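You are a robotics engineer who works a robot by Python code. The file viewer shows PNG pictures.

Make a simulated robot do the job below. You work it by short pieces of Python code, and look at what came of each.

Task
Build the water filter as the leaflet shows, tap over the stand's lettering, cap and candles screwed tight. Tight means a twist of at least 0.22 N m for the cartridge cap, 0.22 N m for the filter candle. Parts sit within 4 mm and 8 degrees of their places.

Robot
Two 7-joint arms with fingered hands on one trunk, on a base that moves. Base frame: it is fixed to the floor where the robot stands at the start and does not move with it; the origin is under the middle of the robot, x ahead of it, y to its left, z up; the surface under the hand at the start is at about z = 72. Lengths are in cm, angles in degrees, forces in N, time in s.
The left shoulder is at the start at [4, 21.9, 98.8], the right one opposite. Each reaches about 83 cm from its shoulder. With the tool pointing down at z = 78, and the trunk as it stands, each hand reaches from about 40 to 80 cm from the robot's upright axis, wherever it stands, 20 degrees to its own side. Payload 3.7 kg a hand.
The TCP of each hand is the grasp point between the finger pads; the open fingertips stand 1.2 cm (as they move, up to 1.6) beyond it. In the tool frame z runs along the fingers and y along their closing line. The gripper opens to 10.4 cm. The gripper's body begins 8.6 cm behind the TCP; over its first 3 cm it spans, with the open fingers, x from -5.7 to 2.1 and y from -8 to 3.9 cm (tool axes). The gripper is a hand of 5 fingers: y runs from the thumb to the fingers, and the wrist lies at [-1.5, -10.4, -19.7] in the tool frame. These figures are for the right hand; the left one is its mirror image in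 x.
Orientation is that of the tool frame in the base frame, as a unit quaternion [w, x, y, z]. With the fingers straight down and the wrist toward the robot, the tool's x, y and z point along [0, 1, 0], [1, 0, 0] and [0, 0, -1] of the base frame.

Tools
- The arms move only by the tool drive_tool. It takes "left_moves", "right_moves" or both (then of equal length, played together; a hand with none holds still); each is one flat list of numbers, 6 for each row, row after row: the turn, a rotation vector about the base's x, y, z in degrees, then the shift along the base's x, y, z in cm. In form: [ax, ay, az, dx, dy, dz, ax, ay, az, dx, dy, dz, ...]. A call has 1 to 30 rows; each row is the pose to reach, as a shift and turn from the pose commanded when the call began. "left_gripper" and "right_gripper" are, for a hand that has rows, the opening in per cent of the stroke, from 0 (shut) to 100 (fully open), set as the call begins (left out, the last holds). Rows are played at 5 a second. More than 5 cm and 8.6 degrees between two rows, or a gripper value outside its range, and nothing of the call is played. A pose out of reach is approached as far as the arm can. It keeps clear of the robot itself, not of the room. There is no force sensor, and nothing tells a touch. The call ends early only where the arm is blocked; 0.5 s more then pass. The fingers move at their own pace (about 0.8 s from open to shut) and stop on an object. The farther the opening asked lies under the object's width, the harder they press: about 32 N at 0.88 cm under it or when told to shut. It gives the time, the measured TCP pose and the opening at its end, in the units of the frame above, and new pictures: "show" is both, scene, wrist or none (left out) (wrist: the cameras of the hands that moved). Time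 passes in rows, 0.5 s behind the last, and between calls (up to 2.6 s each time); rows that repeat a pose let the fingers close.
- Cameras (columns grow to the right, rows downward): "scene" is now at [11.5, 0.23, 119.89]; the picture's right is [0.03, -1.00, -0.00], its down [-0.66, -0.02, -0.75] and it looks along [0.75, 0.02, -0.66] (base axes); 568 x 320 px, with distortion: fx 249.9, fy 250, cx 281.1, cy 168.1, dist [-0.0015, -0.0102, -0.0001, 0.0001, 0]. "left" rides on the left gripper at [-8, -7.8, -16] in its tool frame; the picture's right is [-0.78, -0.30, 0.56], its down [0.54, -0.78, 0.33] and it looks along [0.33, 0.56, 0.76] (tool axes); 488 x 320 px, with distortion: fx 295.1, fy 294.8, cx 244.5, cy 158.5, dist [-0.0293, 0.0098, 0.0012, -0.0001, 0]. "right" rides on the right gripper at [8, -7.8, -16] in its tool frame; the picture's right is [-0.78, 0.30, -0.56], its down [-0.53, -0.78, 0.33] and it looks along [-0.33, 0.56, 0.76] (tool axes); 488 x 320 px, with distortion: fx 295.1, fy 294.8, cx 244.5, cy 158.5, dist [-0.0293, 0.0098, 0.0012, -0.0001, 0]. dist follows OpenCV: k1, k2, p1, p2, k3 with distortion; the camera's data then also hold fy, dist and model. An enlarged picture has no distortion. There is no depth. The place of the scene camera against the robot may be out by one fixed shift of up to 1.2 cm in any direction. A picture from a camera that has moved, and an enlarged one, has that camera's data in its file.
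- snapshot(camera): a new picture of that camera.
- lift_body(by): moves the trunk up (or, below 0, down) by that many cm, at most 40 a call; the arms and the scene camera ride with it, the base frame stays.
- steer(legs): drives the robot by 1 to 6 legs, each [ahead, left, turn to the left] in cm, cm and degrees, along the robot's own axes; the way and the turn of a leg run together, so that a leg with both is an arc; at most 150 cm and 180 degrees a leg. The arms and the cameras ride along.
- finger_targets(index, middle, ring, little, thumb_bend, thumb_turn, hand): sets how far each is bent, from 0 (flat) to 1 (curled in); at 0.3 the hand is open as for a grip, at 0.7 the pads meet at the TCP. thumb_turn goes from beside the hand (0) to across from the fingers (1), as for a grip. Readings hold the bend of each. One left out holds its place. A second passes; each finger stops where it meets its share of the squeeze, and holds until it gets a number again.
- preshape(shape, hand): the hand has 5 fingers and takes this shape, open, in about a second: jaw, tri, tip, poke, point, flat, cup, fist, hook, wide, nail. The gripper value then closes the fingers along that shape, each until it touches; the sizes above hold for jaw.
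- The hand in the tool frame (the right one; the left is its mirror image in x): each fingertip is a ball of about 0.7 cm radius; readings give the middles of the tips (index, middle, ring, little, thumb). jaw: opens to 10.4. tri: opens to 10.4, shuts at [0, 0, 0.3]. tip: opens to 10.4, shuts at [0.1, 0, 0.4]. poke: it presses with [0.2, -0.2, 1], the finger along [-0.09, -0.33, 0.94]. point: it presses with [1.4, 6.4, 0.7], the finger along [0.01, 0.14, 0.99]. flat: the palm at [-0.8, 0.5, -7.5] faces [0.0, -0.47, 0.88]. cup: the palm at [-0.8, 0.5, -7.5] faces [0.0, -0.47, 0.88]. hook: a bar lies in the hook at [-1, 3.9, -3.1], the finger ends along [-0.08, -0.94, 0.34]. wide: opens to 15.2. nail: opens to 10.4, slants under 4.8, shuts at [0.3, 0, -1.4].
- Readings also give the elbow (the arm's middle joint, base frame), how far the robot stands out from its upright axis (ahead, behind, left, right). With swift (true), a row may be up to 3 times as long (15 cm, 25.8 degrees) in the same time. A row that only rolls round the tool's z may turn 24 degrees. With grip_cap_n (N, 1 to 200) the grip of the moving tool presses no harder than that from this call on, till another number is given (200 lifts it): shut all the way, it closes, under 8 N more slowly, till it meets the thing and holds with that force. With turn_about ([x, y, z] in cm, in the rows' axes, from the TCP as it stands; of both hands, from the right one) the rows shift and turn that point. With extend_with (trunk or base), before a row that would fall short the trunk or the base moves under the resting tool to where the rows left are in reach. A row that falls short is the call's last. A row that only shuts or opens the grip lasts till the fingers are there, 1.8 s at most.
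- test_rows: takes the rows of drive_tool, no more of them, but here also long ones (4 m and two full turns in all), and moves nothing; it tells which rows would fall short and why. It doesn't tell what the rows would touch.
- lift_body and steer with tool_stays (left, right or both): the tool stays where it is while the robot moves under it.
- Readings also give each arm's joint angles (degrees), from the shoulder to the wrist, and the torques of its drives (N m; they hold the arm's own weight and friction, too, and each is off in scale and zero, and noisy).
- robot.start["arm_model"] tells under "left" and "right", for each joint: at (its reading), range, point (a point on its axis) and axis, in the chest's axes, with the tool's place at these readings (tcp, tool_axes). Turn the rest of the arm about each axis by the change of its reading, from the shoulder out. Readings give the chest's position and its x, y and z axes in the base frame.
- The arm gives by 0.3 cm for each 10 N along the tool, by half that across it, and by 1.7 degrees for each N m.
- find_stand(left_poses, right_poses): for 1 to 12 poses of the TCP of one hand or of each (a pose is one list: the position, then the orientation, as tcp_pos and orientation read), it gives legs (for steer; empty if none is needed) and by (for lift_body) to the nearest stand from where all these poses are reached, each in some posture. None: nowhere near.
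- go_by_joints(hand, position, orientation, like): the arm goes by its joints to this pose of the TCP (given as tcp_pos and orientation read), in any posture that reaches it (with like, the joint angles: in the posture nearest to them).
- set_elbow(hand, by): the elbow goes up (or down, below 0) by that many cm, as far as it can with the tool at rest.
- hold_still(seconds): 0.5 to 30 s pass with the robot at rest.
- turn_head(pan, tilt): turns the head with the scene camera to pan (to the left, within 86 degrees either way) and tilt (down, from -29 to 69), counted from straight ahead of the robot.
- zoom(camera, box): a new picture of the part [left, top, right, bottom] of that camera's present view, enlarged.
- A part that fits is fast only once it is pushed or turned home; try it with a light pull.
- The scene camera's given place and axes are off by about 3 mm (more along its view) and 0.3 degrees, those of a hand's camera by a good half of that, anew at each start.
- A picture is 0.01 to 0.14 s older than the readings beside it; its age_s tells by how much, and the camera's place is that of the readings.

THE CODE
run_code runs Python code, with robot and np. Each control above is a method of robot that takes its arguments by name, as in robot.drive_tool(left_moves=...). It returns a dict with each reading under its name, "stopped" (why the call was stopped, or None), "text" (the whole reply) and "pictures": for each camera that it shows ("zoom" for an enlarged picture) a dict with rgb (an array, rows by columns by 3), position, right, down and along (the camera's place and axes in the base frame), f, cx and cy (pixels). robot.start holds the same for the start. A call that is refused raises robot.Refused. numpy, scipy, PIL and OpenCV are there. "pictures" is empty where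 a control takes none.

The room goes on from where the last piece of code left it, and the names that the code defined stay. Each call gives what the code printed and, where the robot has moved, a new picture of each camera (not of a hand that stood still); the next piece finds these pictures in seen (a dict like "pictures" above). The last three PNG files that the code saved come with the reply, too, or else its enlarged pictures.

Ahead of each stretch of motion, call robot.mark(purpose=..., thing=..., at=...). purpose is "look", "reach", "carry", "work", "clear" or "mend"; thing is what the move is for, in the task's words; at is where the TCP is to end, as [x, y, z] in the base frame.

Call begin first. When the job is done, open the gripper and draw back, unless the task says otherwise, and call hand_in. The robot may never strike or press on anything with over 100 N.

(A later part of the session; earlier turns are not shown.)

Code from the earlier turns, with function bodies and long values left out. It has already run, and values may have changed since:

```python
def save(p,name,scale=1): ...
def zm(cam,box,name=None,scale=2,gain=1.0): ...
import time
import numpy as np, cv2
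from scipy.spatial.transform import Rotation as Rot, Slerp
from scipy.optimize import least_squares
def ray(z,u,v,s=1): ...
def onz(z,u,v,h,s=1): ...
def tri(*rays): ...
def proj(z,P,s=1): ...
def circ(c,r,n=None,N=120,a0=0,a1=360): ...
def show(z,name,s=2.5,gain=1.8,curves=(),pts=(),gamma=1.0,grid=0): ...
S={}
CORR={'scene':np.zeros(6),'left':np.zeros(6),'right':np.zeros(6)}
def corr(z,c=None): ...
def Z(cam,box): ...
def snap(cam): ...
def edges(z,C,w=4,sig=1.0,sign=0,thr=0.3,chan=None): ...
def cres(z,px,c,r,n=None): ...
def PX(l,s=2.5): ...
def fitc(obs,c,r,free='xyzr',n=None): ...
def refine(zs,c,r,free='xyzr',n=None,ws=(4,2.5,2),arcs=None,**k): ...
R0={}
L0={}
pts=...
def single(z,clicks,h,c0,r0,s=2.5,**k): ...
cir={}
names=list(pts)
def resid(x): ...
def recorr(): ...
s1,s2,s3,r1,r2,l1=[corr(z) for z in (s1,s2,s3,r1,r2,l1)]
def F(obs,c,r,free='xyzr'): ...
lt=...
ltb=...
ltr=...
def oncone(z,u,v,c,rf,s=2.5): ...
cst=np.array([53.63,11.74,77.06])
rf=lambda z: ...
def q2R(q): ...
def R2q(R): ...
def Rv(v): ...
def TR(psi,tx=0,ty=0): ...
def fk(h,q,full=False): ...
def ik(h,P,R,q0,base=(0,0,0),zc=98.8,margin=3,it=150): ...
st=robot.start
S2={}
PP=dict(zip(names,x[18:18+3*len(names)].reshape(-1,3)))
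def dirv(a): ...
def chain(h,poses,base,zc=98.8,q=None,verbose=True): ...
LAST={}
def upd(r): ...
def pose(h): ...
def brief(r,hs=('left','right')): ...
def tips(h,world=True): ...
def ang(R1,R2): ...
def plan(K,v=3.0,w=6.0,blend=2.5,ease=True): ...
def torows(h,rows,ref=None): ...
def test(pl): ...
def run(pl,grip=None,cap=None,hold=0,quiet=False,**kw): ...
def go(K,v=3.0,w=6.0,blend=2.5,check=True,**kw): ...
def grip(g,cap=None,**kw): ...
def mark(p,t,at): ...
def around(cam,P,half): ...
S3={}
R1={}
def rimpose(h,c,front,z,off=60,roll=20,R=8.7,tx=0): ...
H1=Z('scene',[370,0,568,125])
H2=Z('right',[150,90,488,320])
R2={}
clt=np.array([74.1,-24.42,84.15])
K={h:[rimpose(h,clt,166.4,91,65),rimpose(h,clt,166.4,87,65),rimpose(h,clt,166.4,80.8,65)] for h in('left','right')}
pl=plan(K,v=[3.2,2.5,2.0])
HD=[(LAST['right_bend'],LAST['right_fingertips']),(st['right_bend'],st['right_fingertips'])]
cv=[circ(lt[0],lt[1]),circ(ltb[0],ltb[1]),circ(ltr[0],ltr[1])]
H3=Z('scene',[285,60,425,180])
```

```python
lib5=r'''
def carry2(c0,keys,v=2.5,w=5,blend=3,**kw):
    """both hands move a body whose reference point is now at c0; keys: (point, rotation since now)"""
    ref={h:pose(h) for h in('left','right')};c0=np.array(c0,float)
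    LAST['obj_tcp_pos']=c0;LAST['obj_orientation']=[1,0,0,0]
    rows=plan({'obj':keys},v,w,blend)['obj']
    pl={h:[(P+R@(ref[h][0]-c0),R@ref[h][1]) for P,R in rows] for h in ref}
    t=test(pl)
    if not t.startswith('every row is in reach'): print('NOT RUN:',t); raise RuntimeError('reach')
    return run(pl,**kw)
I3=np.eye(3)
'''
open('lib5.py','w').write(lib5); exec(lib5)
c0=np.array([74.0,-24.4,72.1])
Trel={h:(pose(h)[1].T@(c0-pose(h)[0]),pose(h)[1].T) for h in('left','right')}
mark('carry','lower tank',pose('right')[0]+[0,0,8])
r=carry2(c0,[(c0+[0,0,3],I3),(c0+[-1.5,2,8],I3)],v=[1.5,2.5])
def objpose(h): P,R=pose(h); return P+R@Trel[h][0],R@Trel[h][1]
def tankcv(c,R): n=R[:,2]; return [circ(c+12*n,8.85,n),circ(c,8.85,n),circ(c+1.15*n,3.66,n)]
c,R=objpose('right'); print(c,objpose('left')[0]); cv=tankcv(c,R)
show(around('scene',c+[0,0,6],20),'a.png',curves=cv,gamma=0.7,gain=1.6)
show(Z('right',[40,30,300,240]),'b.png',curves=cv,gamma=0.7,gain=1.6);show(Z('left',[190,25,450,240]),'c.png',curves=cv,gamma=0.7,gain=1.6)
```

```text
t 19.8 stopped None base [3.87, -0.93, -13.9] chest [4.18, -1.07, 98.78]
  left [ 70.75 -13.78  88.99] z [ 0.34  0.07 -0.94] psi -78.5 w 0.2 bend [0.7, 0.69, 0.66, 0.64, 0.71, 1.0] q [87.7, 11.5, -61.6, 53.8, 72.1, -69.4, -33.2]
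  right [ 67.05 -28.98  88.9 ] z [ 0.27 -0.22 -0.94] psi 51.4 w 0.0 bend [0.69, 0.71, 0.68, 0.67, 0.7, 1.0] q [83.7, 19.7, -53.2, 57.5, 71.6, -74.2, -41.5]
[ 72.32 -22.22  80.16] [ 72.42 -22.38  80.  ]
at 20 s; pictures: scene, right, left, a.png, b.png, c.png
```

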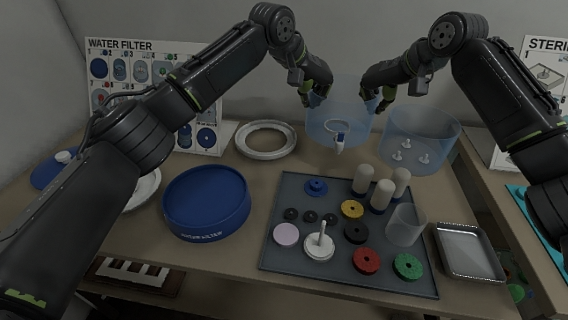

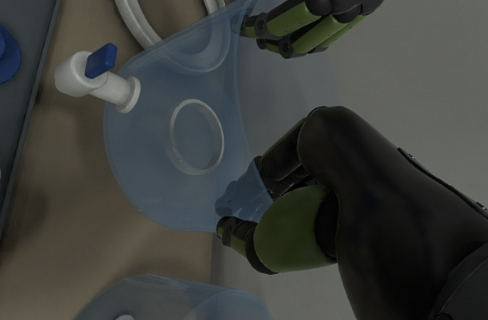

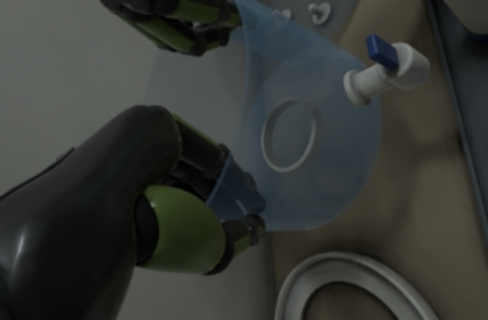

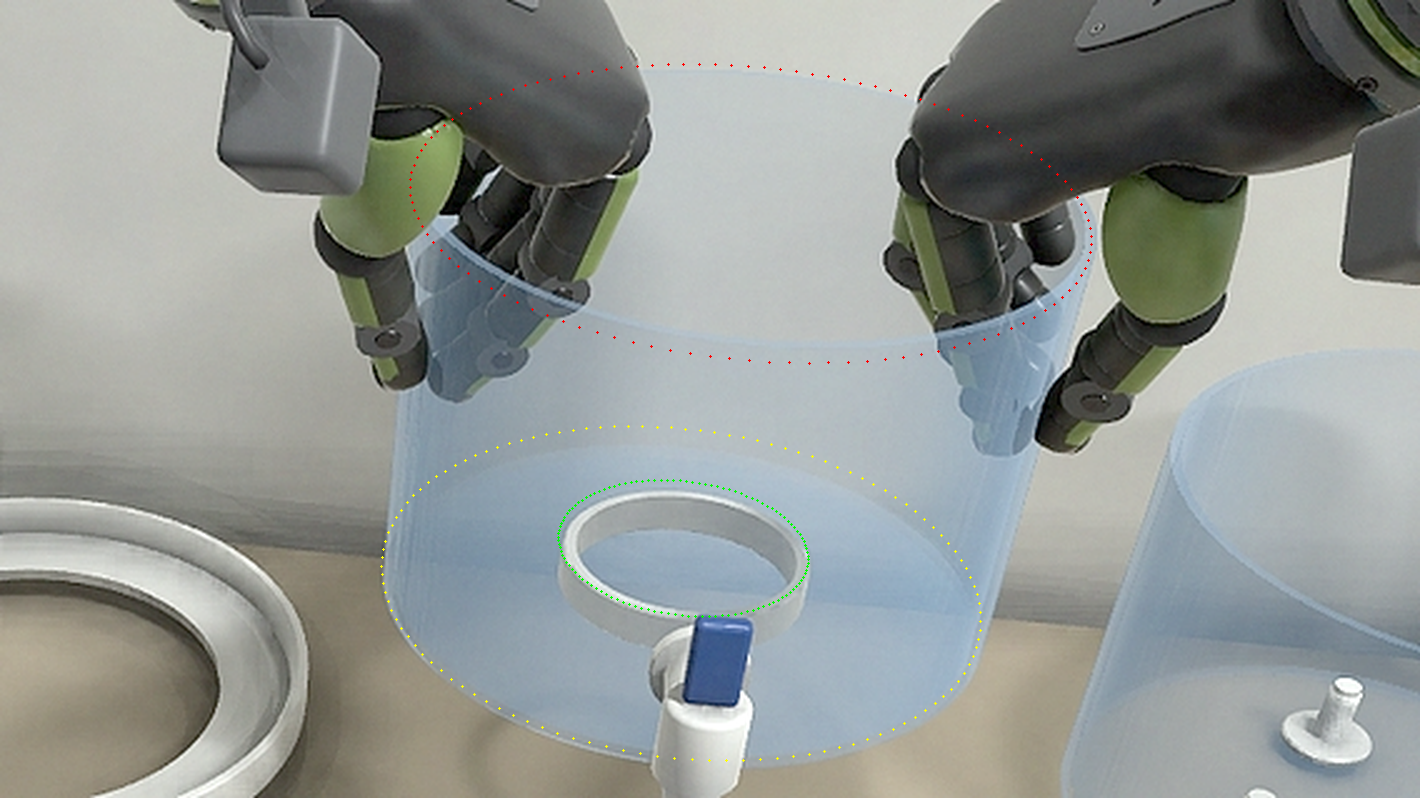

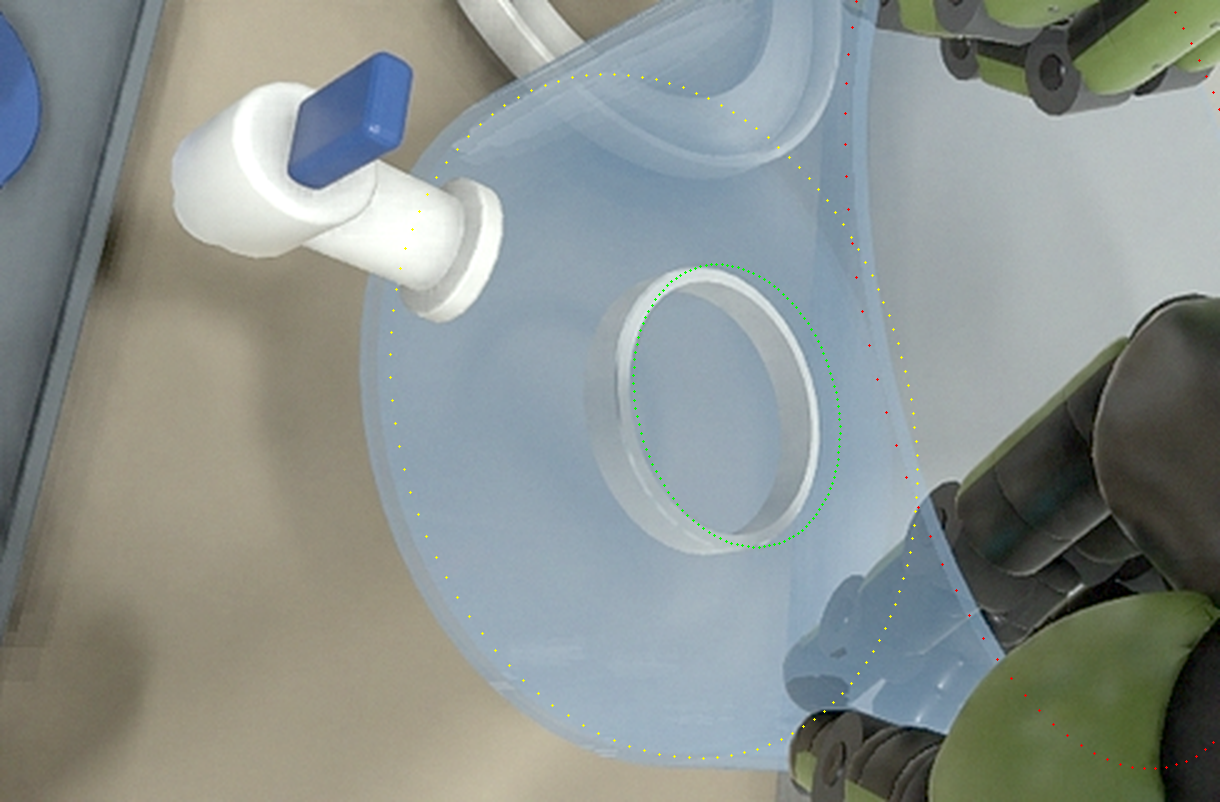

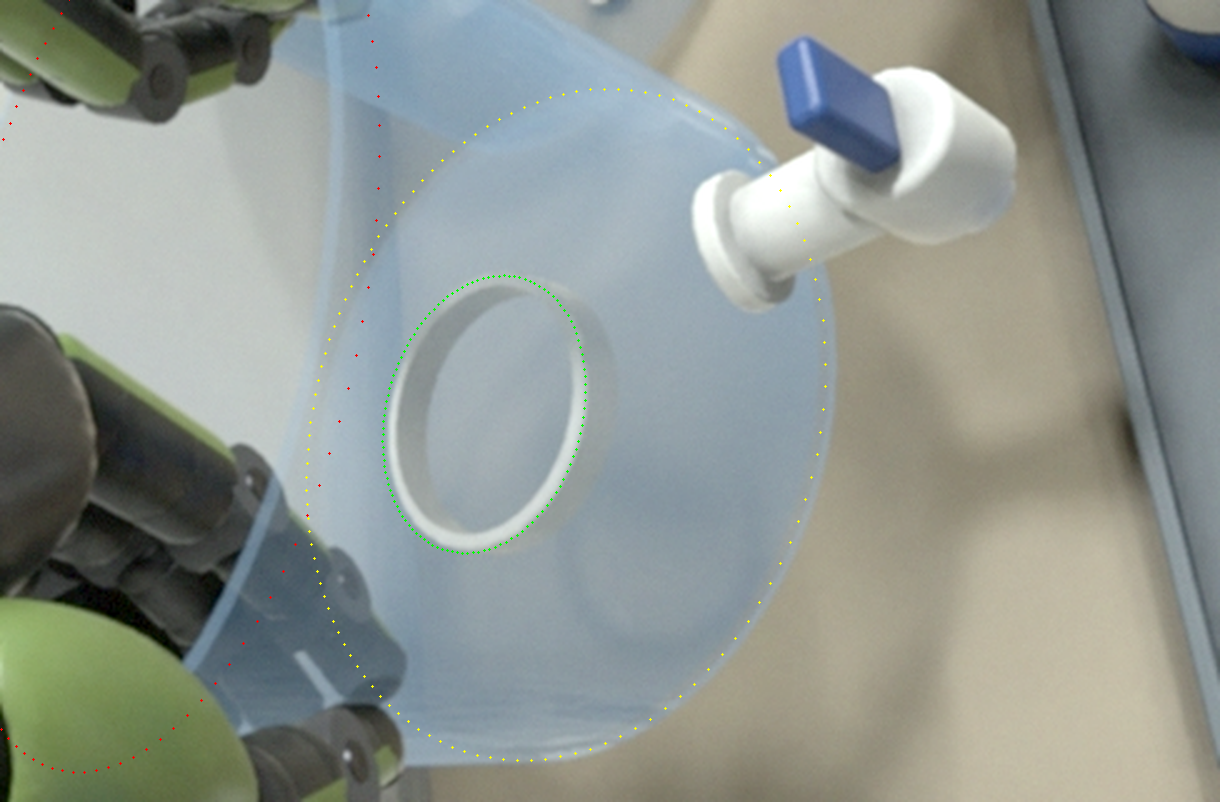

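```python
lib6=r'''
def fitbody(obs,c,n=(0,0,1),free='xyzab',prior=None):
    """obs: (picture, pixels, height along the axis, radius)"""
    p0=dict(x=c[0],y=c[1],z=c[2],a=n[0]/n[2],b=n[1]/n[2])
    def un(x):
        p=dict(p0);p.update(dict(zip(free,x)));n=np.array([p['a'],p['b'],1.]);return np.array([p['x'],p['y'],p['z']]),n/np.linalg.norm(n)
    def f(x):
        c,n=un(x);return np.concatenate([cres(z,px,c+h*n,r,n) for z,px,h,r in obs])
    s=least_squares(f,[p0[k] for k in free],loss='soft_l1',f_scale=0.6)
    c,n=un(s.x);return c,n,float(np.median(np.abs(s.fun)))
def snapbody(items,c,n=(0,0,1),free='xyzab',ws=(4,2.5,1.5),ret=False):
    """items: (picture, height, radius, arcs or None, kwargs)"""
    c=np.array(c,float);n=np.array(n,float)/np.linalg.norm(n)
    for w in ws:
        obs=[]
        for z,h,r,arcs,k in items:
            px=np.concatenate([edges(z,circ(c+h*n,r,n,N=max(6,int((a1-a0)/4)),a0=a0,a1=a1),w=w,**k) for a0,a1 in (arcs or [(0,360)])])
            if len(px):obs.append((z,px,h,r))
        c,n,e=fitbody(obs,c,n,free)
    return (c,n,e,obs) if ret else (c,n,e)
def tilt(n): return np.round(np.degrees(np.array([np.arctan2(n[0],n[2]),np.arctan2(n[1],n[2])])),2)
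def level(n):
    a=np.cross(n,[0,0,1.]);s=np.linalg.norm(a)
    return np.eye(3) if s<1e-9 else Rot.from_rotvec(a/s*np.arcsin(s)).as_matrix()
def tankcv(c,n): return [circ(c+12*n,8.85,n),circ(c,8.85,n),circ(c+1.25*n,3.66,n)]
'''
open('lib6.py','w').write(lib6); exec(lib6)
zs=around('scene',c+[0,0,6],20); zr=Z('right',[40,30,300,240]); zl=Z('left',[190,25,450,240])
obs=[(zs,PX([(700,69),(800,75),(900,95),(620,327),(720,346),(850,350),(1097,245),(410,225)]),12,8.85),(zs,PX([(385,590),(450,685),(600,752),(800,768),(930,725),(980,640)]),0,8.85),(zs,PX([(560,540),(600,500),(670,491),(760,508),(809,565),(770,612),(700,620),(600,592)]),1.25,3.66),
(zr,PX([(361,370),(385,510),(450,630),(550,725),(680,768),(440,138)]),0,8.85),(zr,PX([(615,380),(650,295),(705,266),(780,310),(820,440),(790,515),(740,548),(660,490)]),1.25,3.66),(zr,PX([(857,100),(857,230),(880,370),(925,520)]),12,8.85),
(zl,PX([(835,370),(810,520),(730,650),(620,740),(520,767)]),0,8.85),(zl,PX([(388,440),(420,335),(500,275),(560,300),(588,400),(550,510),(470,554),(410,520)]),1.25,3.66),(zl,PX([(343,100),(340,220),(318,380)]),12,8.85)]
c1,n1,e=fitbody(obs,c); print(c1,tilt(n1),e)
for z in (zs,zr,zl):
    print(z['cam'],[np.round(cres(zz,px,c1+h*n1,r_,n1),1) for zz,px,h,r_ in obs if zz is z])
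print('tap',tri(ray(zr,385,92,2.5),ray(zl,810,90,2.5),ray(zs,725,624,2.5)))
```

```text
[ 71.85 -22.15  80.12] [ 2.06 -1.26] 1.9814880052874009
scene [array([-3.5, -4.5, -4.6, -0.4,  0.2,  2. ,  0.8, -8.1]), array([ 0.4, -1.9, -2.1, -2.8, -2. ,  1. ]), array([-0.3,  0.2,  0.4, -1.2,  0.7, -0.4, -0. ,  0.2])]
right [array([-5.3, -5.6, -3.7, -2.6, -3.6, -1. ]), array([-3.5,  1.3,  2.8,  3.6,  3. ,  3.8, -0.7,  1.1]), array([-1. , -1.7, -0.4,  0.9])]
left [array([ 2. , -0.2,  1.3, -0.4, -3.9]), array([-2.8, -0.6,  2.5,  4.5,  2.2, -1.2, -2.7, -3.3]), array([8.5, 7.1, 4.1])]
tap (array([ 60.17, -19.46,  87.  ]), [0.1894246491307647, 0.1140757385832825, 0.12100113753054494])
at 20 s; pictures: 097_zoom.png, 098_zoom.png, 099_zoom.png
```

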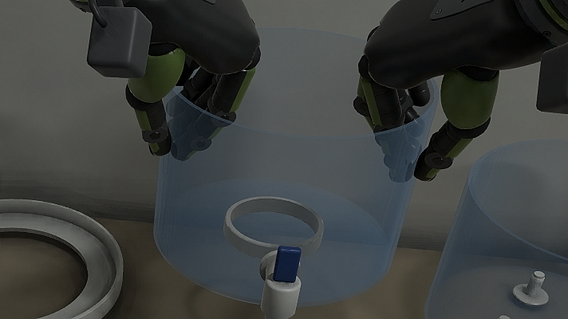

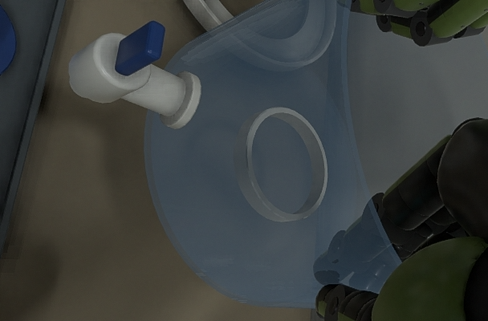

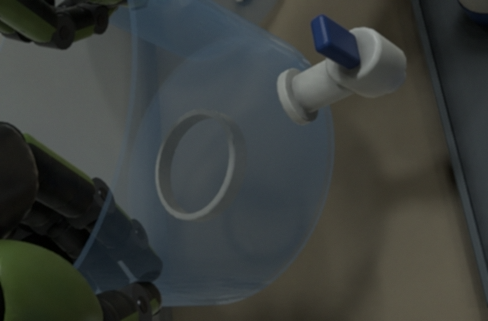

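```python
Rt=Rv([0,0,12.9])@level(n1)
tgt=np.array([53.65,11.74,78.8])
mark('carry','lower tank',tgt+Rt@(pose('right')[0]-c1))
Rh=Rot.from_rotvec(Rot.from_matrix(Rt).as_rotvec()*0.9).as_matrix()
r=carry2(c1,[(np.array([55.5,8.5,80.3]),Rh),(tgt,Rt)],v=[3.0,1.5],blend=4,cap=28)
cv=tankcv(tgt,np.array([0,0,1.]))+[circ(cst,9.5)]
zs=around('scene',tgt+[0,0,4],20); zr=Z('right',[0,20,300,280]); zl=Z('left',[188,20,488,280])
show(zs,'a.png',curves=cv,gamma=0.7,gain=1.6);show(zr,'b.png',curves=cv,gamma=0.7,gain=1.6);show(zl,'c.png',curves=cv,gamma=0.7,gain=1.6)
```

```text
t 23.9 stopped None base [3.87, -0.94, -13.9] chest [4.05, -0.66, 98.91]
  left [50.26 19.77 87.45] z [ 0.35  0.13 -0.93] psi -66.3 w 0.08 bend [0.7, 0.7, 0.67, 0.64, 0.72, 1.0] q [65.9, 90.1, -49.6, 130.6, 88.8, -60.3, -16.0]
  right [50.21  4.11 87.58] z [ 0.34 -0.17 -0.93] psi 64.5 w 0.0 bend [0.69, 0.71, 0.69, 0.68, 0.7, 1.0] q [80.5, -0.4, -66.2, 97.3, 55.4, -81.9, 3.9]
at 24 s; pictures: scene, right, left, a.png, b.png, c.png
```

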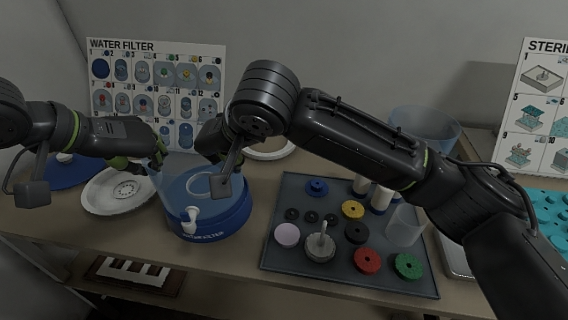

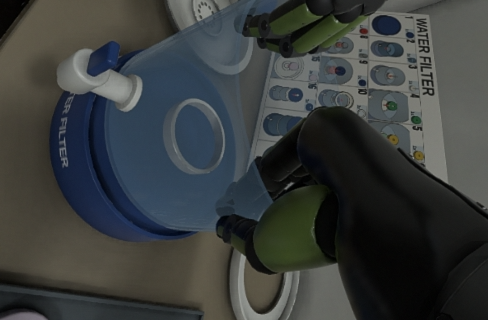

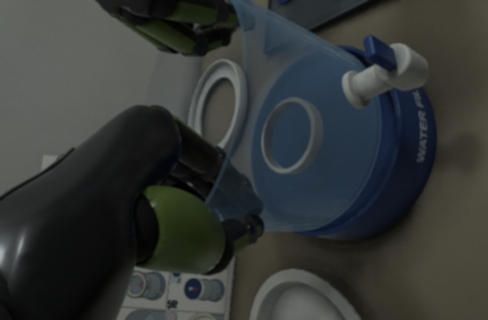

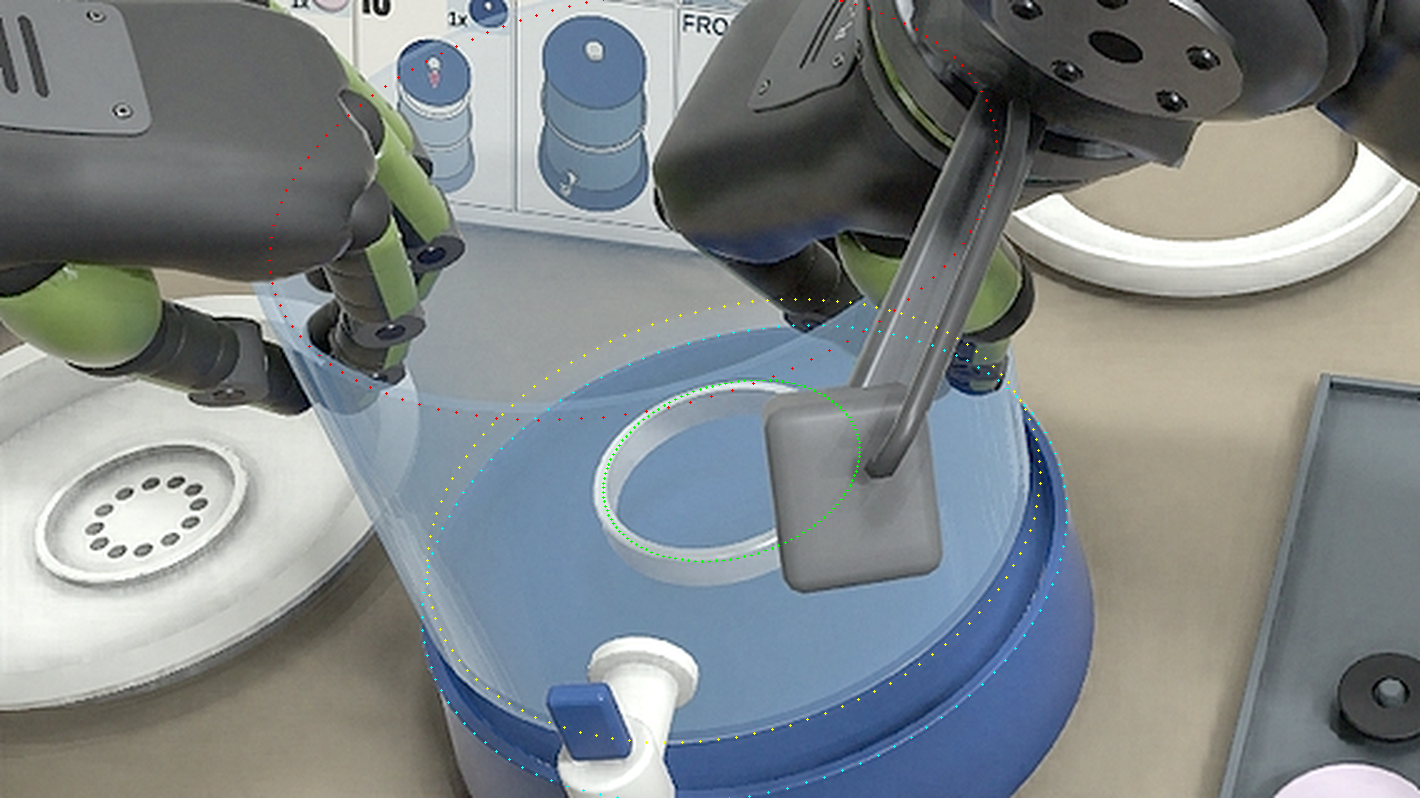

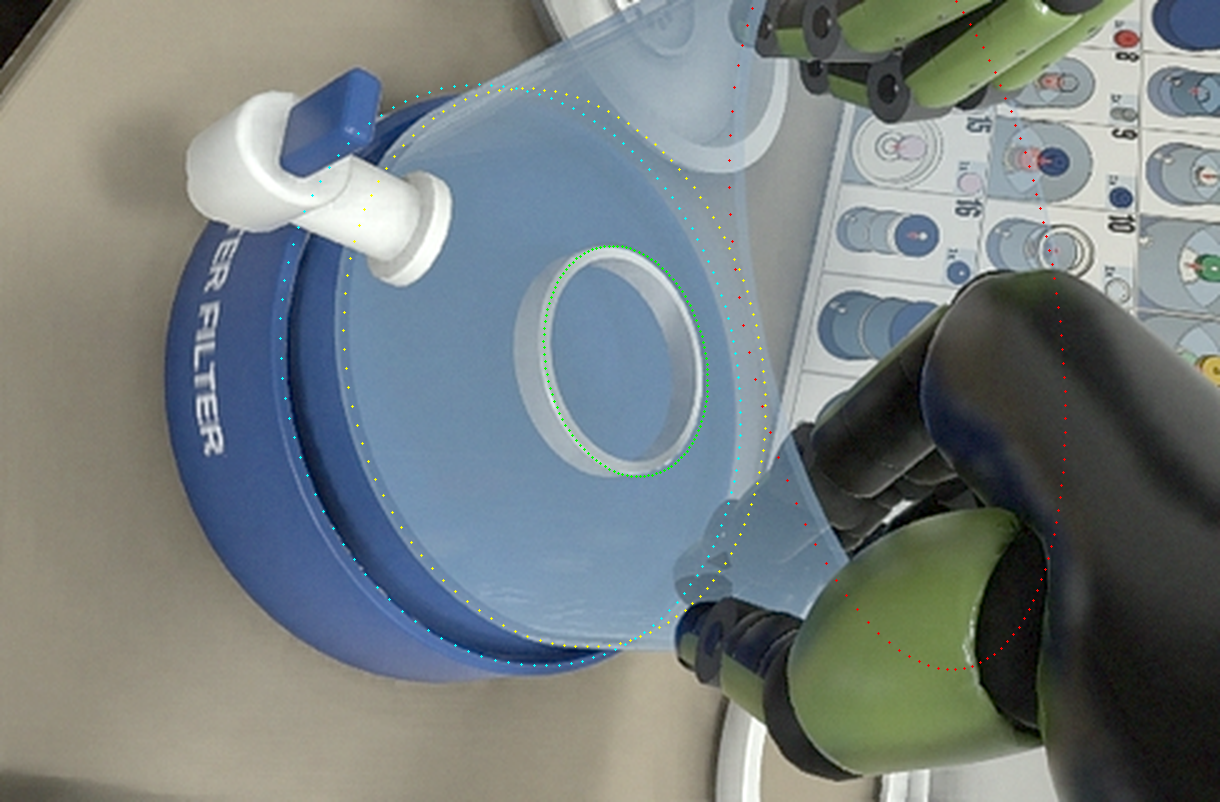

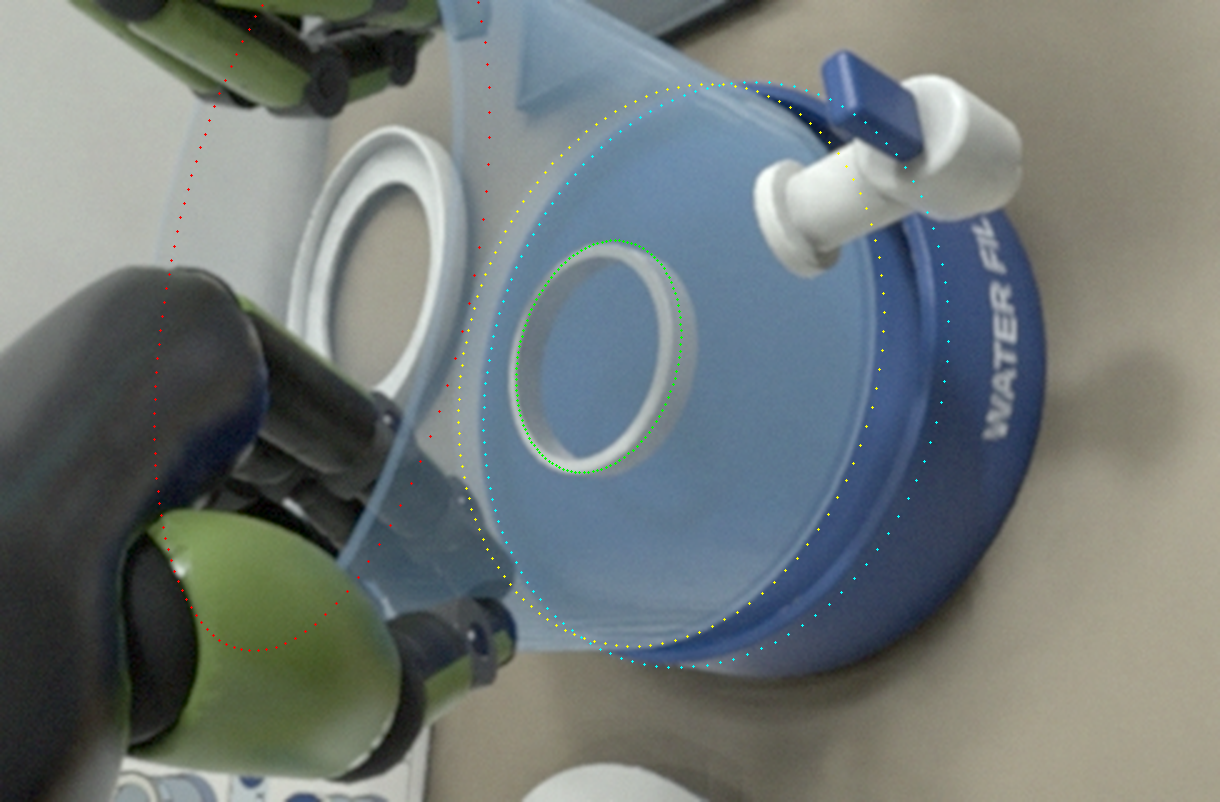

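```python
lib7=r'''
from scipy.sparse import lil_matrix
def cres(z,px,c,r,n=None):
    n=np.array([0,0,1.]) if n is None else np.array(n,float)/np.linalg.norm(n)
    e1=np.cross([0,1.,0],n);e1/=np.linalg.norm(e1);e2=np.cross(n,e1)
    M=np.array([z['right'],z['down'],z['along']]);K=np.array([[z['f'],0,z['cx']],[0,z['f'],z['cy']],[0,0,1]])
    Hi=np.linalg.inv(K@M@np.stack([e1,e2,np.array(c)-z['position']],1))
    X=np.c_[px,np.ones(len(px))]@Hi.T
    u=X[:,:2]/X[:,2:];rho=np.linalg.norm(u,axis=1);d=u/rho[:,None]
    g=(d@Hi[:2,:2]-(rho[:,None])*Hi[2,:2])/X[:,2:]
    return (rho-r)/np.linalg.norm(g,axis=1)
SH=np.zeros(3)   # fixed shift of the scene camera, robot axes
def corr(z,c=None,sh=None,e=None):
    if c is None: c=CORR[z['cam']]
    if e is not None: c=c+e
    raw=z.get('raw',z)
    if 'hd' not in raw: raw['hd']=LAST['robot x, y, heading'][2] if LAST else 0
    R=np.stack([raw['right'],raw['down'],raw['along']],1).astype(float)
    U,_,Vt=np.linalg.svd(R);R=U@Vt
    R2=R@Rot.from_rotvec(np.radians(c[3:])).as_matrix()
    o=dict(z);o['raw']=raw;o['position']=np.array(raw['position'],float)+R@c[:3];o['right'],o['down'],o['along']=R2.T
    if z['cam']=='scene': o['position']=o['position']+Rv([0,0,raw['hd']])@(SH if sh is None else sh)
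    return o
def vkey(z):
    raw=z.get('raw',z);return (z['cam'],)+tuple(np.round(raw['position'],2))+tuple(np.round(raw['along'],4))
class BA:
    def __init__(s): s.V={};s.sig={};s.O=[]
    def var(s,k,v,sig=None): s.V[k]=np.atleast_1d(np.array(v,float));s.sig[k]=None if sig is None else (s.V[k].copy(),np.broadcast_to(np.array(sig,float),s.V[k].shape))
    def pt(s,z,q,fn,sc=2.5,sig=0.6): s.O.append(('p',z,PX(q,sc),(lambda V,k=fn:V[k]) if isinstance(fn,str) else fn,sig,str(fn)))
    def ci(s,z,q,fn,sc=2.5,sig=0.7,name=''):
        px=PX(q,sc);s.O.append(('c',z,px,(lambda V,k=fn:(V[k][:3],V[k][3],None)) if isinstance(fn,str) else fn,sig*max(1,(len(px)/8)**.5),name or str(fn)))
    def solve(s,mounts=True,esig=(.05,.05,.05,.08,.08,.08),verbose=True,apply=True,extra=None):
        global SH
        V=dict(s.V);sig=dict(s.sig)
        for cam,sg in(('scene',[.2,.2,.3,.2,.2,.2]),('left',[.12,.12,.18,.12,.12,.12]),('right',[.12,.12,.18,.12,.12,.12])):
            if mounts: V['m'+cam]=CORR[cam].copy();sig['m'+cam]=(np.zeros(6),np.array(sg))
        if mounts: V['sh']=SH.copy();sig['sh']=(np.zeros(3),np.ones(3)*.6)
        for o in s.O:
            k=vkey(o[1])
            if k not in V: V[k]=np.zeros(6);sig[k]=(np.zeros(6),np.array(esig))
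        ks=list(V);ix=np.cumsum([0]+[len(V[k]) for k in ks])
        un=lambda x:{k:x[ix[i]:ix[i+1]] for i,k in enumerate(ks)}
        cache={}
        def cam(z,W):
            k=vkey(z);m=W['m'+z['cam']] if mounts else CORR[z['cam']];sh=W['sh'] if mounts else SH
            key=(k,m.tobytes(),sh.tobytes(),W[k].tobytes())
            if key not in cache:
                c=corr(z,m,sh,W[k]);cache[key]={a:c[a] for a in('position','right','down','along')}
            return dict(f=z['f'],cx=z['cx'],cy=z['cy'],**cache[key])
        def parts(W):
            return [((proj(cam(z,W),fn(W))[0]-px[0]) if t=='p' else cres(cam(z,W),px,*fn(W)))/sg for t,z,px,fn,sg,nm in s.O]
        def f(x):
            W=un(x);out=parts(W)
            out=[np.sign(e)*np.sqrt(2*4*(np.sqrt(1+e*e/4)-1)+1e-18) for e in out]
            out+=[(W[k]-sig[k][0])/sig[k][1] for k in ks if sig[k] is not None]
            if extra: out.append(np.atleast_1d(extra(W)))
            return np.concatenate(out)
        x0=np.concatenate([V[k] for k in ks])
        def jac(x):
            f0=f(x);J=np.empty((len(f0),len(x)))
            for i in range(len(x)):
                y=x.copy();y[i]+=1e-4;J[:,i]=(f(y)-f0)/1e-4
            cache.clear();return J
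        r=least_squares(f,x0,jac=jac,max_nfev=15,ftol=1e-4);W=un(r.x);s.W=W
        sd=un(np.sqrt(np.diag(np.linalg.pinv(r.jac.T@r.jac))));s.sd=sd
        for k in s.V:s.V[k]=W[k].copy()
        s.res=[(o[1]['cam'],o[5],float(np.sqrt(np.mean(e**2))*o[4])) for o,e in zip(s.O,parts(W))]
        if mounts and apply:
            for c in CORR:CORR[c]=W['m'+c].copy()
            SH=W['sh'].copy()
        if verbose:
            print('cost %.1f n %d'%(r.cost,len(r.fun)))
            for k in ks:
                if isinstance(k,str):print(' ',k,W[k],'+-',sd[k])
            print('  worst',[(a,b[:14],round(c,1)) for a,b,c in sorted(s.res,key=lambda a:-a[2])[:5]])
        return W
    def view(s,z):
        k=vkey(z);return corr(z,e=s.W[k]) if k in s.W else corr(z)
def nrm(a,b): n=np.array([np.tan(np.radians(a)),np.tan(np.radians(b)),1.]);return n/np.linalg.norm(n)
def body(k,h,r):
    """circle at height h (number or variable name) on the axis of body k=[x,y,z,tilt x,tilt y]"""
    def fn(V):
        b=V[k];n=nrm(b[3],b[4]) if len(b)>=5 else np.array([0,0,1.])
        return b[:3]+n*(V[h][0] if isinstance(h,str) else h),(V[r][0] if isinstance(r,str) else r),n
    return fn
'''
open('lib7.py','w').write(lib7); exec(lib7)
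for D in (S,R0,L0,S2):
    for z in D.values(): z['raw']['hd']=0.1
for z in (s1,s2,s3): z['raw']['hd']=0.1
for D in (S3,):
    for z in D.values(): z['raw']['hd']=-13.9
G=BA()
for k in names:
    G.var(k,PP[k])
    for z,q in pts[k]: G.pt(z,q,k,sig=0.6 if k[0]!='w' else 1.2)
G.var('rgin',[78.2,-2.49,73.05,6.6]);G.var('stand',[53.63,11.74,77.06]);G.var('st_r',9.5);G.var('st_rb',10.05);G.var('st_hb',-4.9,0.15)
for z,px in cir['rgin']: G.ci(z,px,'rgin',sc=1)
for z,px in cir['st']: G.ci(z,px,body('stand',0,'st_r'),sc=1,name='stand')
G.ci(S['st'],[(318,500),(400,665),(520,727),(660,749),(850,705),(1000,590),(1075,430)],body('stand','st_hb','st_rb'),name='standb')
# second head pose
for k,z,q in [('yel',S2['a'],(1199,49)),('blk',S2['a'],(1248,320)),('red',S2['b'],(384,528)),('grn',S2['b'],(903,558)),('cap',S3['t2'],(272,346)),('yel',S3['t2'],(653,616)),('yel',R1['a'],(170,483))]: G.pt(z,q,k)
G.ci(S2['st'],[(335,385),(420,200),(600,88),(780,56),(950,92),(1080,195),(1115,300),(1050,470),(850,605),(680,636),(450,582)],body('stand',0,'st_r'),name='stand')
G.ci(S2['st'],[(450,658),(600,755),(760,786),(950,742),(1100,620),(1170,460)],body('stand','st_hb','st_rb'),name='standb')
G.var('c2',[56.1,-38.5,72.9]); G.pt(S3['t2'],(1262,376),'c2',sig=1);G.pt(R1['a'],(1166,477),'c2',sig=1);G.pt(r1,(868,541),'c2',sc=3,sig=1)
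# lower tank on the table
G.var('lt0',[74,-24.4,72.1]);G.var('tR',8.85);G.var('tH',12);G.var('tr',3.66);G.var('th',1.25)
G.ci(s2,[(189,160),(250,88),(380,65),(550,100),(660,170),(685,222),(620,293),(500,310),(330,280),(230,222)],body('lt0','tH','tR'),name='lt rim')
G.ci(R0['c'],[(500,65),(620,34),(800,100),(930,230),(991,410),(940,540),(800,583),(620,515),(480,370)],body('lt0','tH','tR'),name='lt rim')
G.ci(R2['lt'],[(600,76),(690,48),(800,76),(930,195),(1005,335),(940,679),(850,705),(750,676),(580,520),(513,300)],body('lt0','tH','tR'),name='lt rim')
G.ci(s2,[(142,420),(190,505),(300,560),(450,575),(550,545)],body('lt0',0,'tR'),name='lt b')
G.ci(R0['c'],[(291,450),(325,585),(480,722),(600,754),(690,735)],body('lt0',0,'tR'),name='lt b')
G.ci(R2['lt'],[(300,330),(276,400),(300,580),(380,697),(480,757),(570,772)],body('lt0',0,'tR'),name='lt b')
G.ci(s2,[(273,400),(300,370),(350,361),(420,380),(459,430),(390,470),(310,451)],body('lt0','th','tr'),name='lt ring')
G.ci(R0['c'],[(469,470),(490,412),(545,392),(620,420),(675,520),(610,591),(510,550)],body('lt0','th','tr'),name='lt ring')
G.ci(R2['lt'],[(463,470),(485,398),(545,372),(620,410),(664,510),(640,575),(585,600),(500,560)],body('lt0','th','tr'),name='lt ring')
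# present epoch
G.var('lt1',[53.6,11.74,78.8,0,0])
G.ci(zs,[(420,630),(480,705),(570,738),(700,745),(850,708),(980,600),(1028,470)],body('lt1',0,'tR'),name='b')
G.ci(zs,[(594,495),(640,420),(750,378),(620,545),(700,561),(770,545)],body('lt1','th','tr'),name='ring')
G.ci(zs,[(262,310),(320,370),(450,410),(560,412),(680,389),(800,340)],body('lt1','tH','tR'),name='rim')
G.ci(zs,[(1064,520),(1030,630),(930,725),(800,786),(480,740)],body('stand',0,'st_r'),name='stand')
G.ci(zs,[(1094,620),(1070,720),(1020,782)],body('stand','st_hb','st_rb'),name='standb')
G.ci(zr,[(334,320),(350,440),(400,545),(480,620),(580,649),(390,160)],body('lt1',0,'tR'),name='b')
G.ci(zr,[(541,330),(565,265),(605,246),(670,285),(706,380),(680,455),(635,475),(570,420)],body('lt1','th','tr'),name='ring')
G.ci(zr,[(738,60),(733,180),(748,300),(785,440),(830,540)],body('lt1','tH','tR'),name='rim')
G.ci(zr,[(277,350),(295,465),(350,570),(430,640),(530,667)],body('stand',0,'st_r'),name='stand')
G.ci(zr,[(200,240),(165,370),(195,510),(280,625),(420,682)],body('stand','st_hb','st_rb'),name='standb')
G.ci(zl,[(876,300),(865,420),(815,535),(730,620),(630,650)],body('lt1',0,'tR'),name='b')
G.ci(zl,[(509,380),(540,285),(610,242),(660,275),(675,350),(645,435),(580,473),(530,445)],body('lt1','th','tr'),name='ring')
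G.ci(zl,[(460,60),(468,180),(455,310),(410,440),(355,555)],body('lt1','tH','tR'),name='rim')
G.ci(zl,[(938,310),(925,440),(870,555),(790,630)],body('stand',0,'st_r'),name='stand')
G.ci(zl,[(1020,245),(1046,360),(1010,520),(920,630),(780,678)],body('stand','st_hb','st_rb'),name='standb')
def ex(W):
    hs=np.array([W[k][2] for k in['yel','blk','red','grn']]);h2=np.array([W[k][2] for k in['w1','w2','w3']])
    return np.r_[(hs-hs.mean())/0.03,(h2-h2.mean())/0.05,(W['stand'][2]+W['st_hb'][0]-W['lt0'][2])/0.03]
t0=time.time();W=G.solve(extra=ex);print(time.time()-t0)
for k in W:
    if not isinstance(k,str): print(k[:2],W[k])
```

```text
cost 150.7 n 651
  cap [ 57.32 -14.7   74.54] +- [0.1  0.07 0.14]
  yel [ 49.18 -21.58  74.17] +- [0.09 0.07 0.13]
  blk [ 43.44 -20.9   74.17] +- [0.08 0.07 0.13]
  red [ 37.03 -20.95  74.17] +- [0.08 0.07 0.13]
  grn [ 35.22 -28.44  74.15] +- [0.08 0.08 0.14]
  w1 [49.08 -7.59 74.03] +- [0.1  0.07 0.15]
  w2 [ 48.04 -11.87  74.03] +- [0.1  0.07 0.15]
  w3 [ 46.99 -16.15  74.04] +- [0.1  0.07 0.15]
  ds [60.11 33.57 72.41] +- [0.14 0.13 0.18]
  lf1 [89.9   6.22 72.41] +- [0.28 0.09 0.22]
  st1 [ 67.53 -40.05  74.93] +- [0.25 0.19 0.25]
  st2 [ 65.66 -47.17  75.02] +- [0.25 0.23 0.27]
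  c1 [64.06 -6.65 72.98] +- [0.11 0.07 0.14]
  rgin [78.3  -2.61 73.1   6.6 ] +- [0.14 0.07 0.14 0.02]
  stand [53.86 11.6  76.9 ] +- [0.08 0.06 0.12]
  st_r [9.5] +- [0.02]
  st_rb [10.05] +- [0.03]
  st_hb [-4.81] +- [0.04]
  c2 [ 56.09 -38.6   73.14] +- [0.15 0.12 0.23]
  lt0 [ 73.97 -24.49  72.09] +- [0.11 0.09 0.13]
  tR [8.8] +- [0.02]
  tH [12.35] +- [0.04]
  tr [3.62] +- [0.01]
  th [1.3] +- [0.04]
  lt1 [53.57 11.72 78.98 -0.47  0.68] +- [0.08 0.06 0.12 0.14 0.12]
  mscene [ 0.19  0.22 -0.15  0.14  0.14 -0.2 ] +- [0.18 0.13 0.17 0.08 0.09 0.08]
  mleft [ 0.1  -0.11  0.14  0.06  0.07 -0.02] +- [0.08 0.08 0.11 0.09 0.09 0.09]
  mright [ 0.17 -0.01  0.07  0.09  0.01  0.1 ] +- [0.08 0.07 0.1  0.08 0.08 0.08]
  sh [-0.1  -0.37  0.02] +- [0.17 0.2  0.2 ]
  worst [('scene', 'b', 1.8), ('left', 'rim', 1.8), ('scene', 'standb', 1.6), ('right', 'ring', 1.5), ('scene', 'standb', 1.5)]
10.29677700996399
('scene', np.float64(11.5)) [-0.01  0.02 -0.03 -0.03 -0.   -0.04]
('right', np.float64(35.94)) [-0.02  0.03 -0.03 -0.01 -0.04 -0.01]
('left', np.float64(42.83)) [ 0.01 -0.02  0.04  0.03  0.   -0.01]
('scene', np.float64(8.23)) [-0.01  0.01 -0.02 -0.04 -0.02 -0.01]
('scene', np.float64(15.17)) [ 0.01 -0.01  0.01  0.03  0.   -0.02]
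('right', np.float64(34.01)) [ 0.02 -0.02  0.02  0.03  0.06  0.03]
('right', np.float64(44.39)) [-0.02  0.01  0.03 -0.02 -0.04  0.  ]
('scene', np.float64(15.17)) [ 0.02 -0.    0.04  0.07  0.04  0.03]
('right', np.float64(34.48)) [ 0.06 -0.03 -0.01  0.03  0.03  0.02]
('left', np.float64(34.95)) [ 0.01 -0.   -0.03  0.    0.03  0.01]
at 24 s; pictures: none, as the robot has not moved
```

```python
cst=W['stand'].copy(); c1=W['lt1'][:3].copy(); n1=nrm(*W['lt1'][3:])
lev=tri(ray(G.view(zr),362,103,2.5),ray(G.view(zl),838,85,2.5),ray(G.view(zs),578,690,2.5)); print(lev,np.degrees(np.arctan2(*(lev[0]-c1)[1::-1]))%360)
rf=lambda z:10.05+(z-72.1)*(9.5-10.05)/(4.8)
print([round(np.degrees(np.arctan2(*(oncone(G.view(z),u,v,cst,rf)-cst)[1::-1]))%360,1) for z,u,v in [(S['st'],456,654),(S['st'],808,668),(zl,996,441),(zr,212,455),(S2['st'],602,715),(S2['st'],953,675)]])
for z,cl in [(S['st'],[(333,400),(450,205),(600,128),(740,107),(900,140),(1000,225)]),(S2['st'],[(378,410),(470,220),(620,132),(790,103),(950,138),(1050,215)])]:
    print(F([(G.view(z),cl)],[cst[0],cst[1],76],9,'zr'),F([(G.view(z),cl)],[cst[0],cst[1],76],9.1,'z'))
print(F([(G.view(S['st']),[(316,380),(400,525),(630,589),(850,545),(1000,420),(1041,300)])],cst,9,'r'))
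```

```text
(array([41.4 , 11.91, 85.74]), [0.06668540007386838, 0.03948504526314634, 0.036412356632855185]) 179.1287935289642
[np.float64(154.3), np.float64(204.7), np.float64(154.5), np.float64(204.5), np.float64(154.3), np.float64(205.0)]
(array([53.86, 11.6 , 76.  ]), np.float64(8.923635467081311), 0.9853971105891703) (array([53.86, 11.6 , 75.74]), 9.1, 2.057471436966126)
(array([53.86, 11.6 , 76.2 ]), np.float64(8.747382323857941), 0.3222146943031834) (array([53.86, 11.6 , 75.91]), 9.1, 1.1678857132484413)
(array([53.86, 11.6 , 76.9 ]), np.float64(9.183037582880731), 0.46955851300602836)
at 24 s; pictures: none, as the robot has not moved
```

```python
Rt=Rv([0,0,0.4])@level(n1)
tgt=np.array([cst[0],cst[1],75.7])
mark('carry','lower tank',tgt+Rt@(pose('right')[0]-c1))
r=carry2(c1,[(np.array([cst[0],cst[1],78.0]),Rt),(tgt,Rt)],v=[0.6,0.5],blend=2)
print(LAST['left_joint torques'],LAST['right_joint torques'])
def tankcv(c,n=np.array([0,0,1.])): return [circ(c+12.35*n,8.8,n),circ(c,8.8,n),circ(c+1.3*n,3.62,n)]
cv=tankcv(np.array([cst[0],cst[1],75.9]))+[circ(cst,9.5)]
zs=around('scene',tgt+[0,0,4],20); zr=Z('right',[0,20,300,280]); zl=Z('left',[188,20,488,280])
show(zs,'a.png',curves=cv,gamma=0.7,gain=1.6);show(zr,'b.png',curves=cv,gamma=0.7,gain=1.6);show(zl,'c.png',curves=cv,gamma=0.7,gain=1.6)
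```

```text
t 26.1 stopped None base [3.87, -0.94, -13.9] chest [3.77, -0.8, 98.91]
  left [50.61 19.62 84.92] z [ 0.35  0.14 -0.93] psi -65.7 w 0.09 bend [0.71, 0.7, 0.67, 0.65, 0.72, 1.0] q [62.6, 89.8, -52.1, 131.1, 83.6, -56.6, -14.2]
  right [50.41  4.03 84.82] z [ 0.35 -0.15 -0.93] psi 64.8 w 0.0 bend [0.7, 0.71, 0.7, 0.68, 0.7, 1.0] q [76.9, 0.9, -68.0, 97.8, 52.6, -78.4, 3.2]
[2.49, 8.41, 1.8, -0.79, -0.02, -0.52, 0.5] [10.87, -0.19, 3.73, 0.61, 0.32, -0.46, 0.26]
at 26 s; pictures: scene, right, left, a.png, b.png, c.png
```

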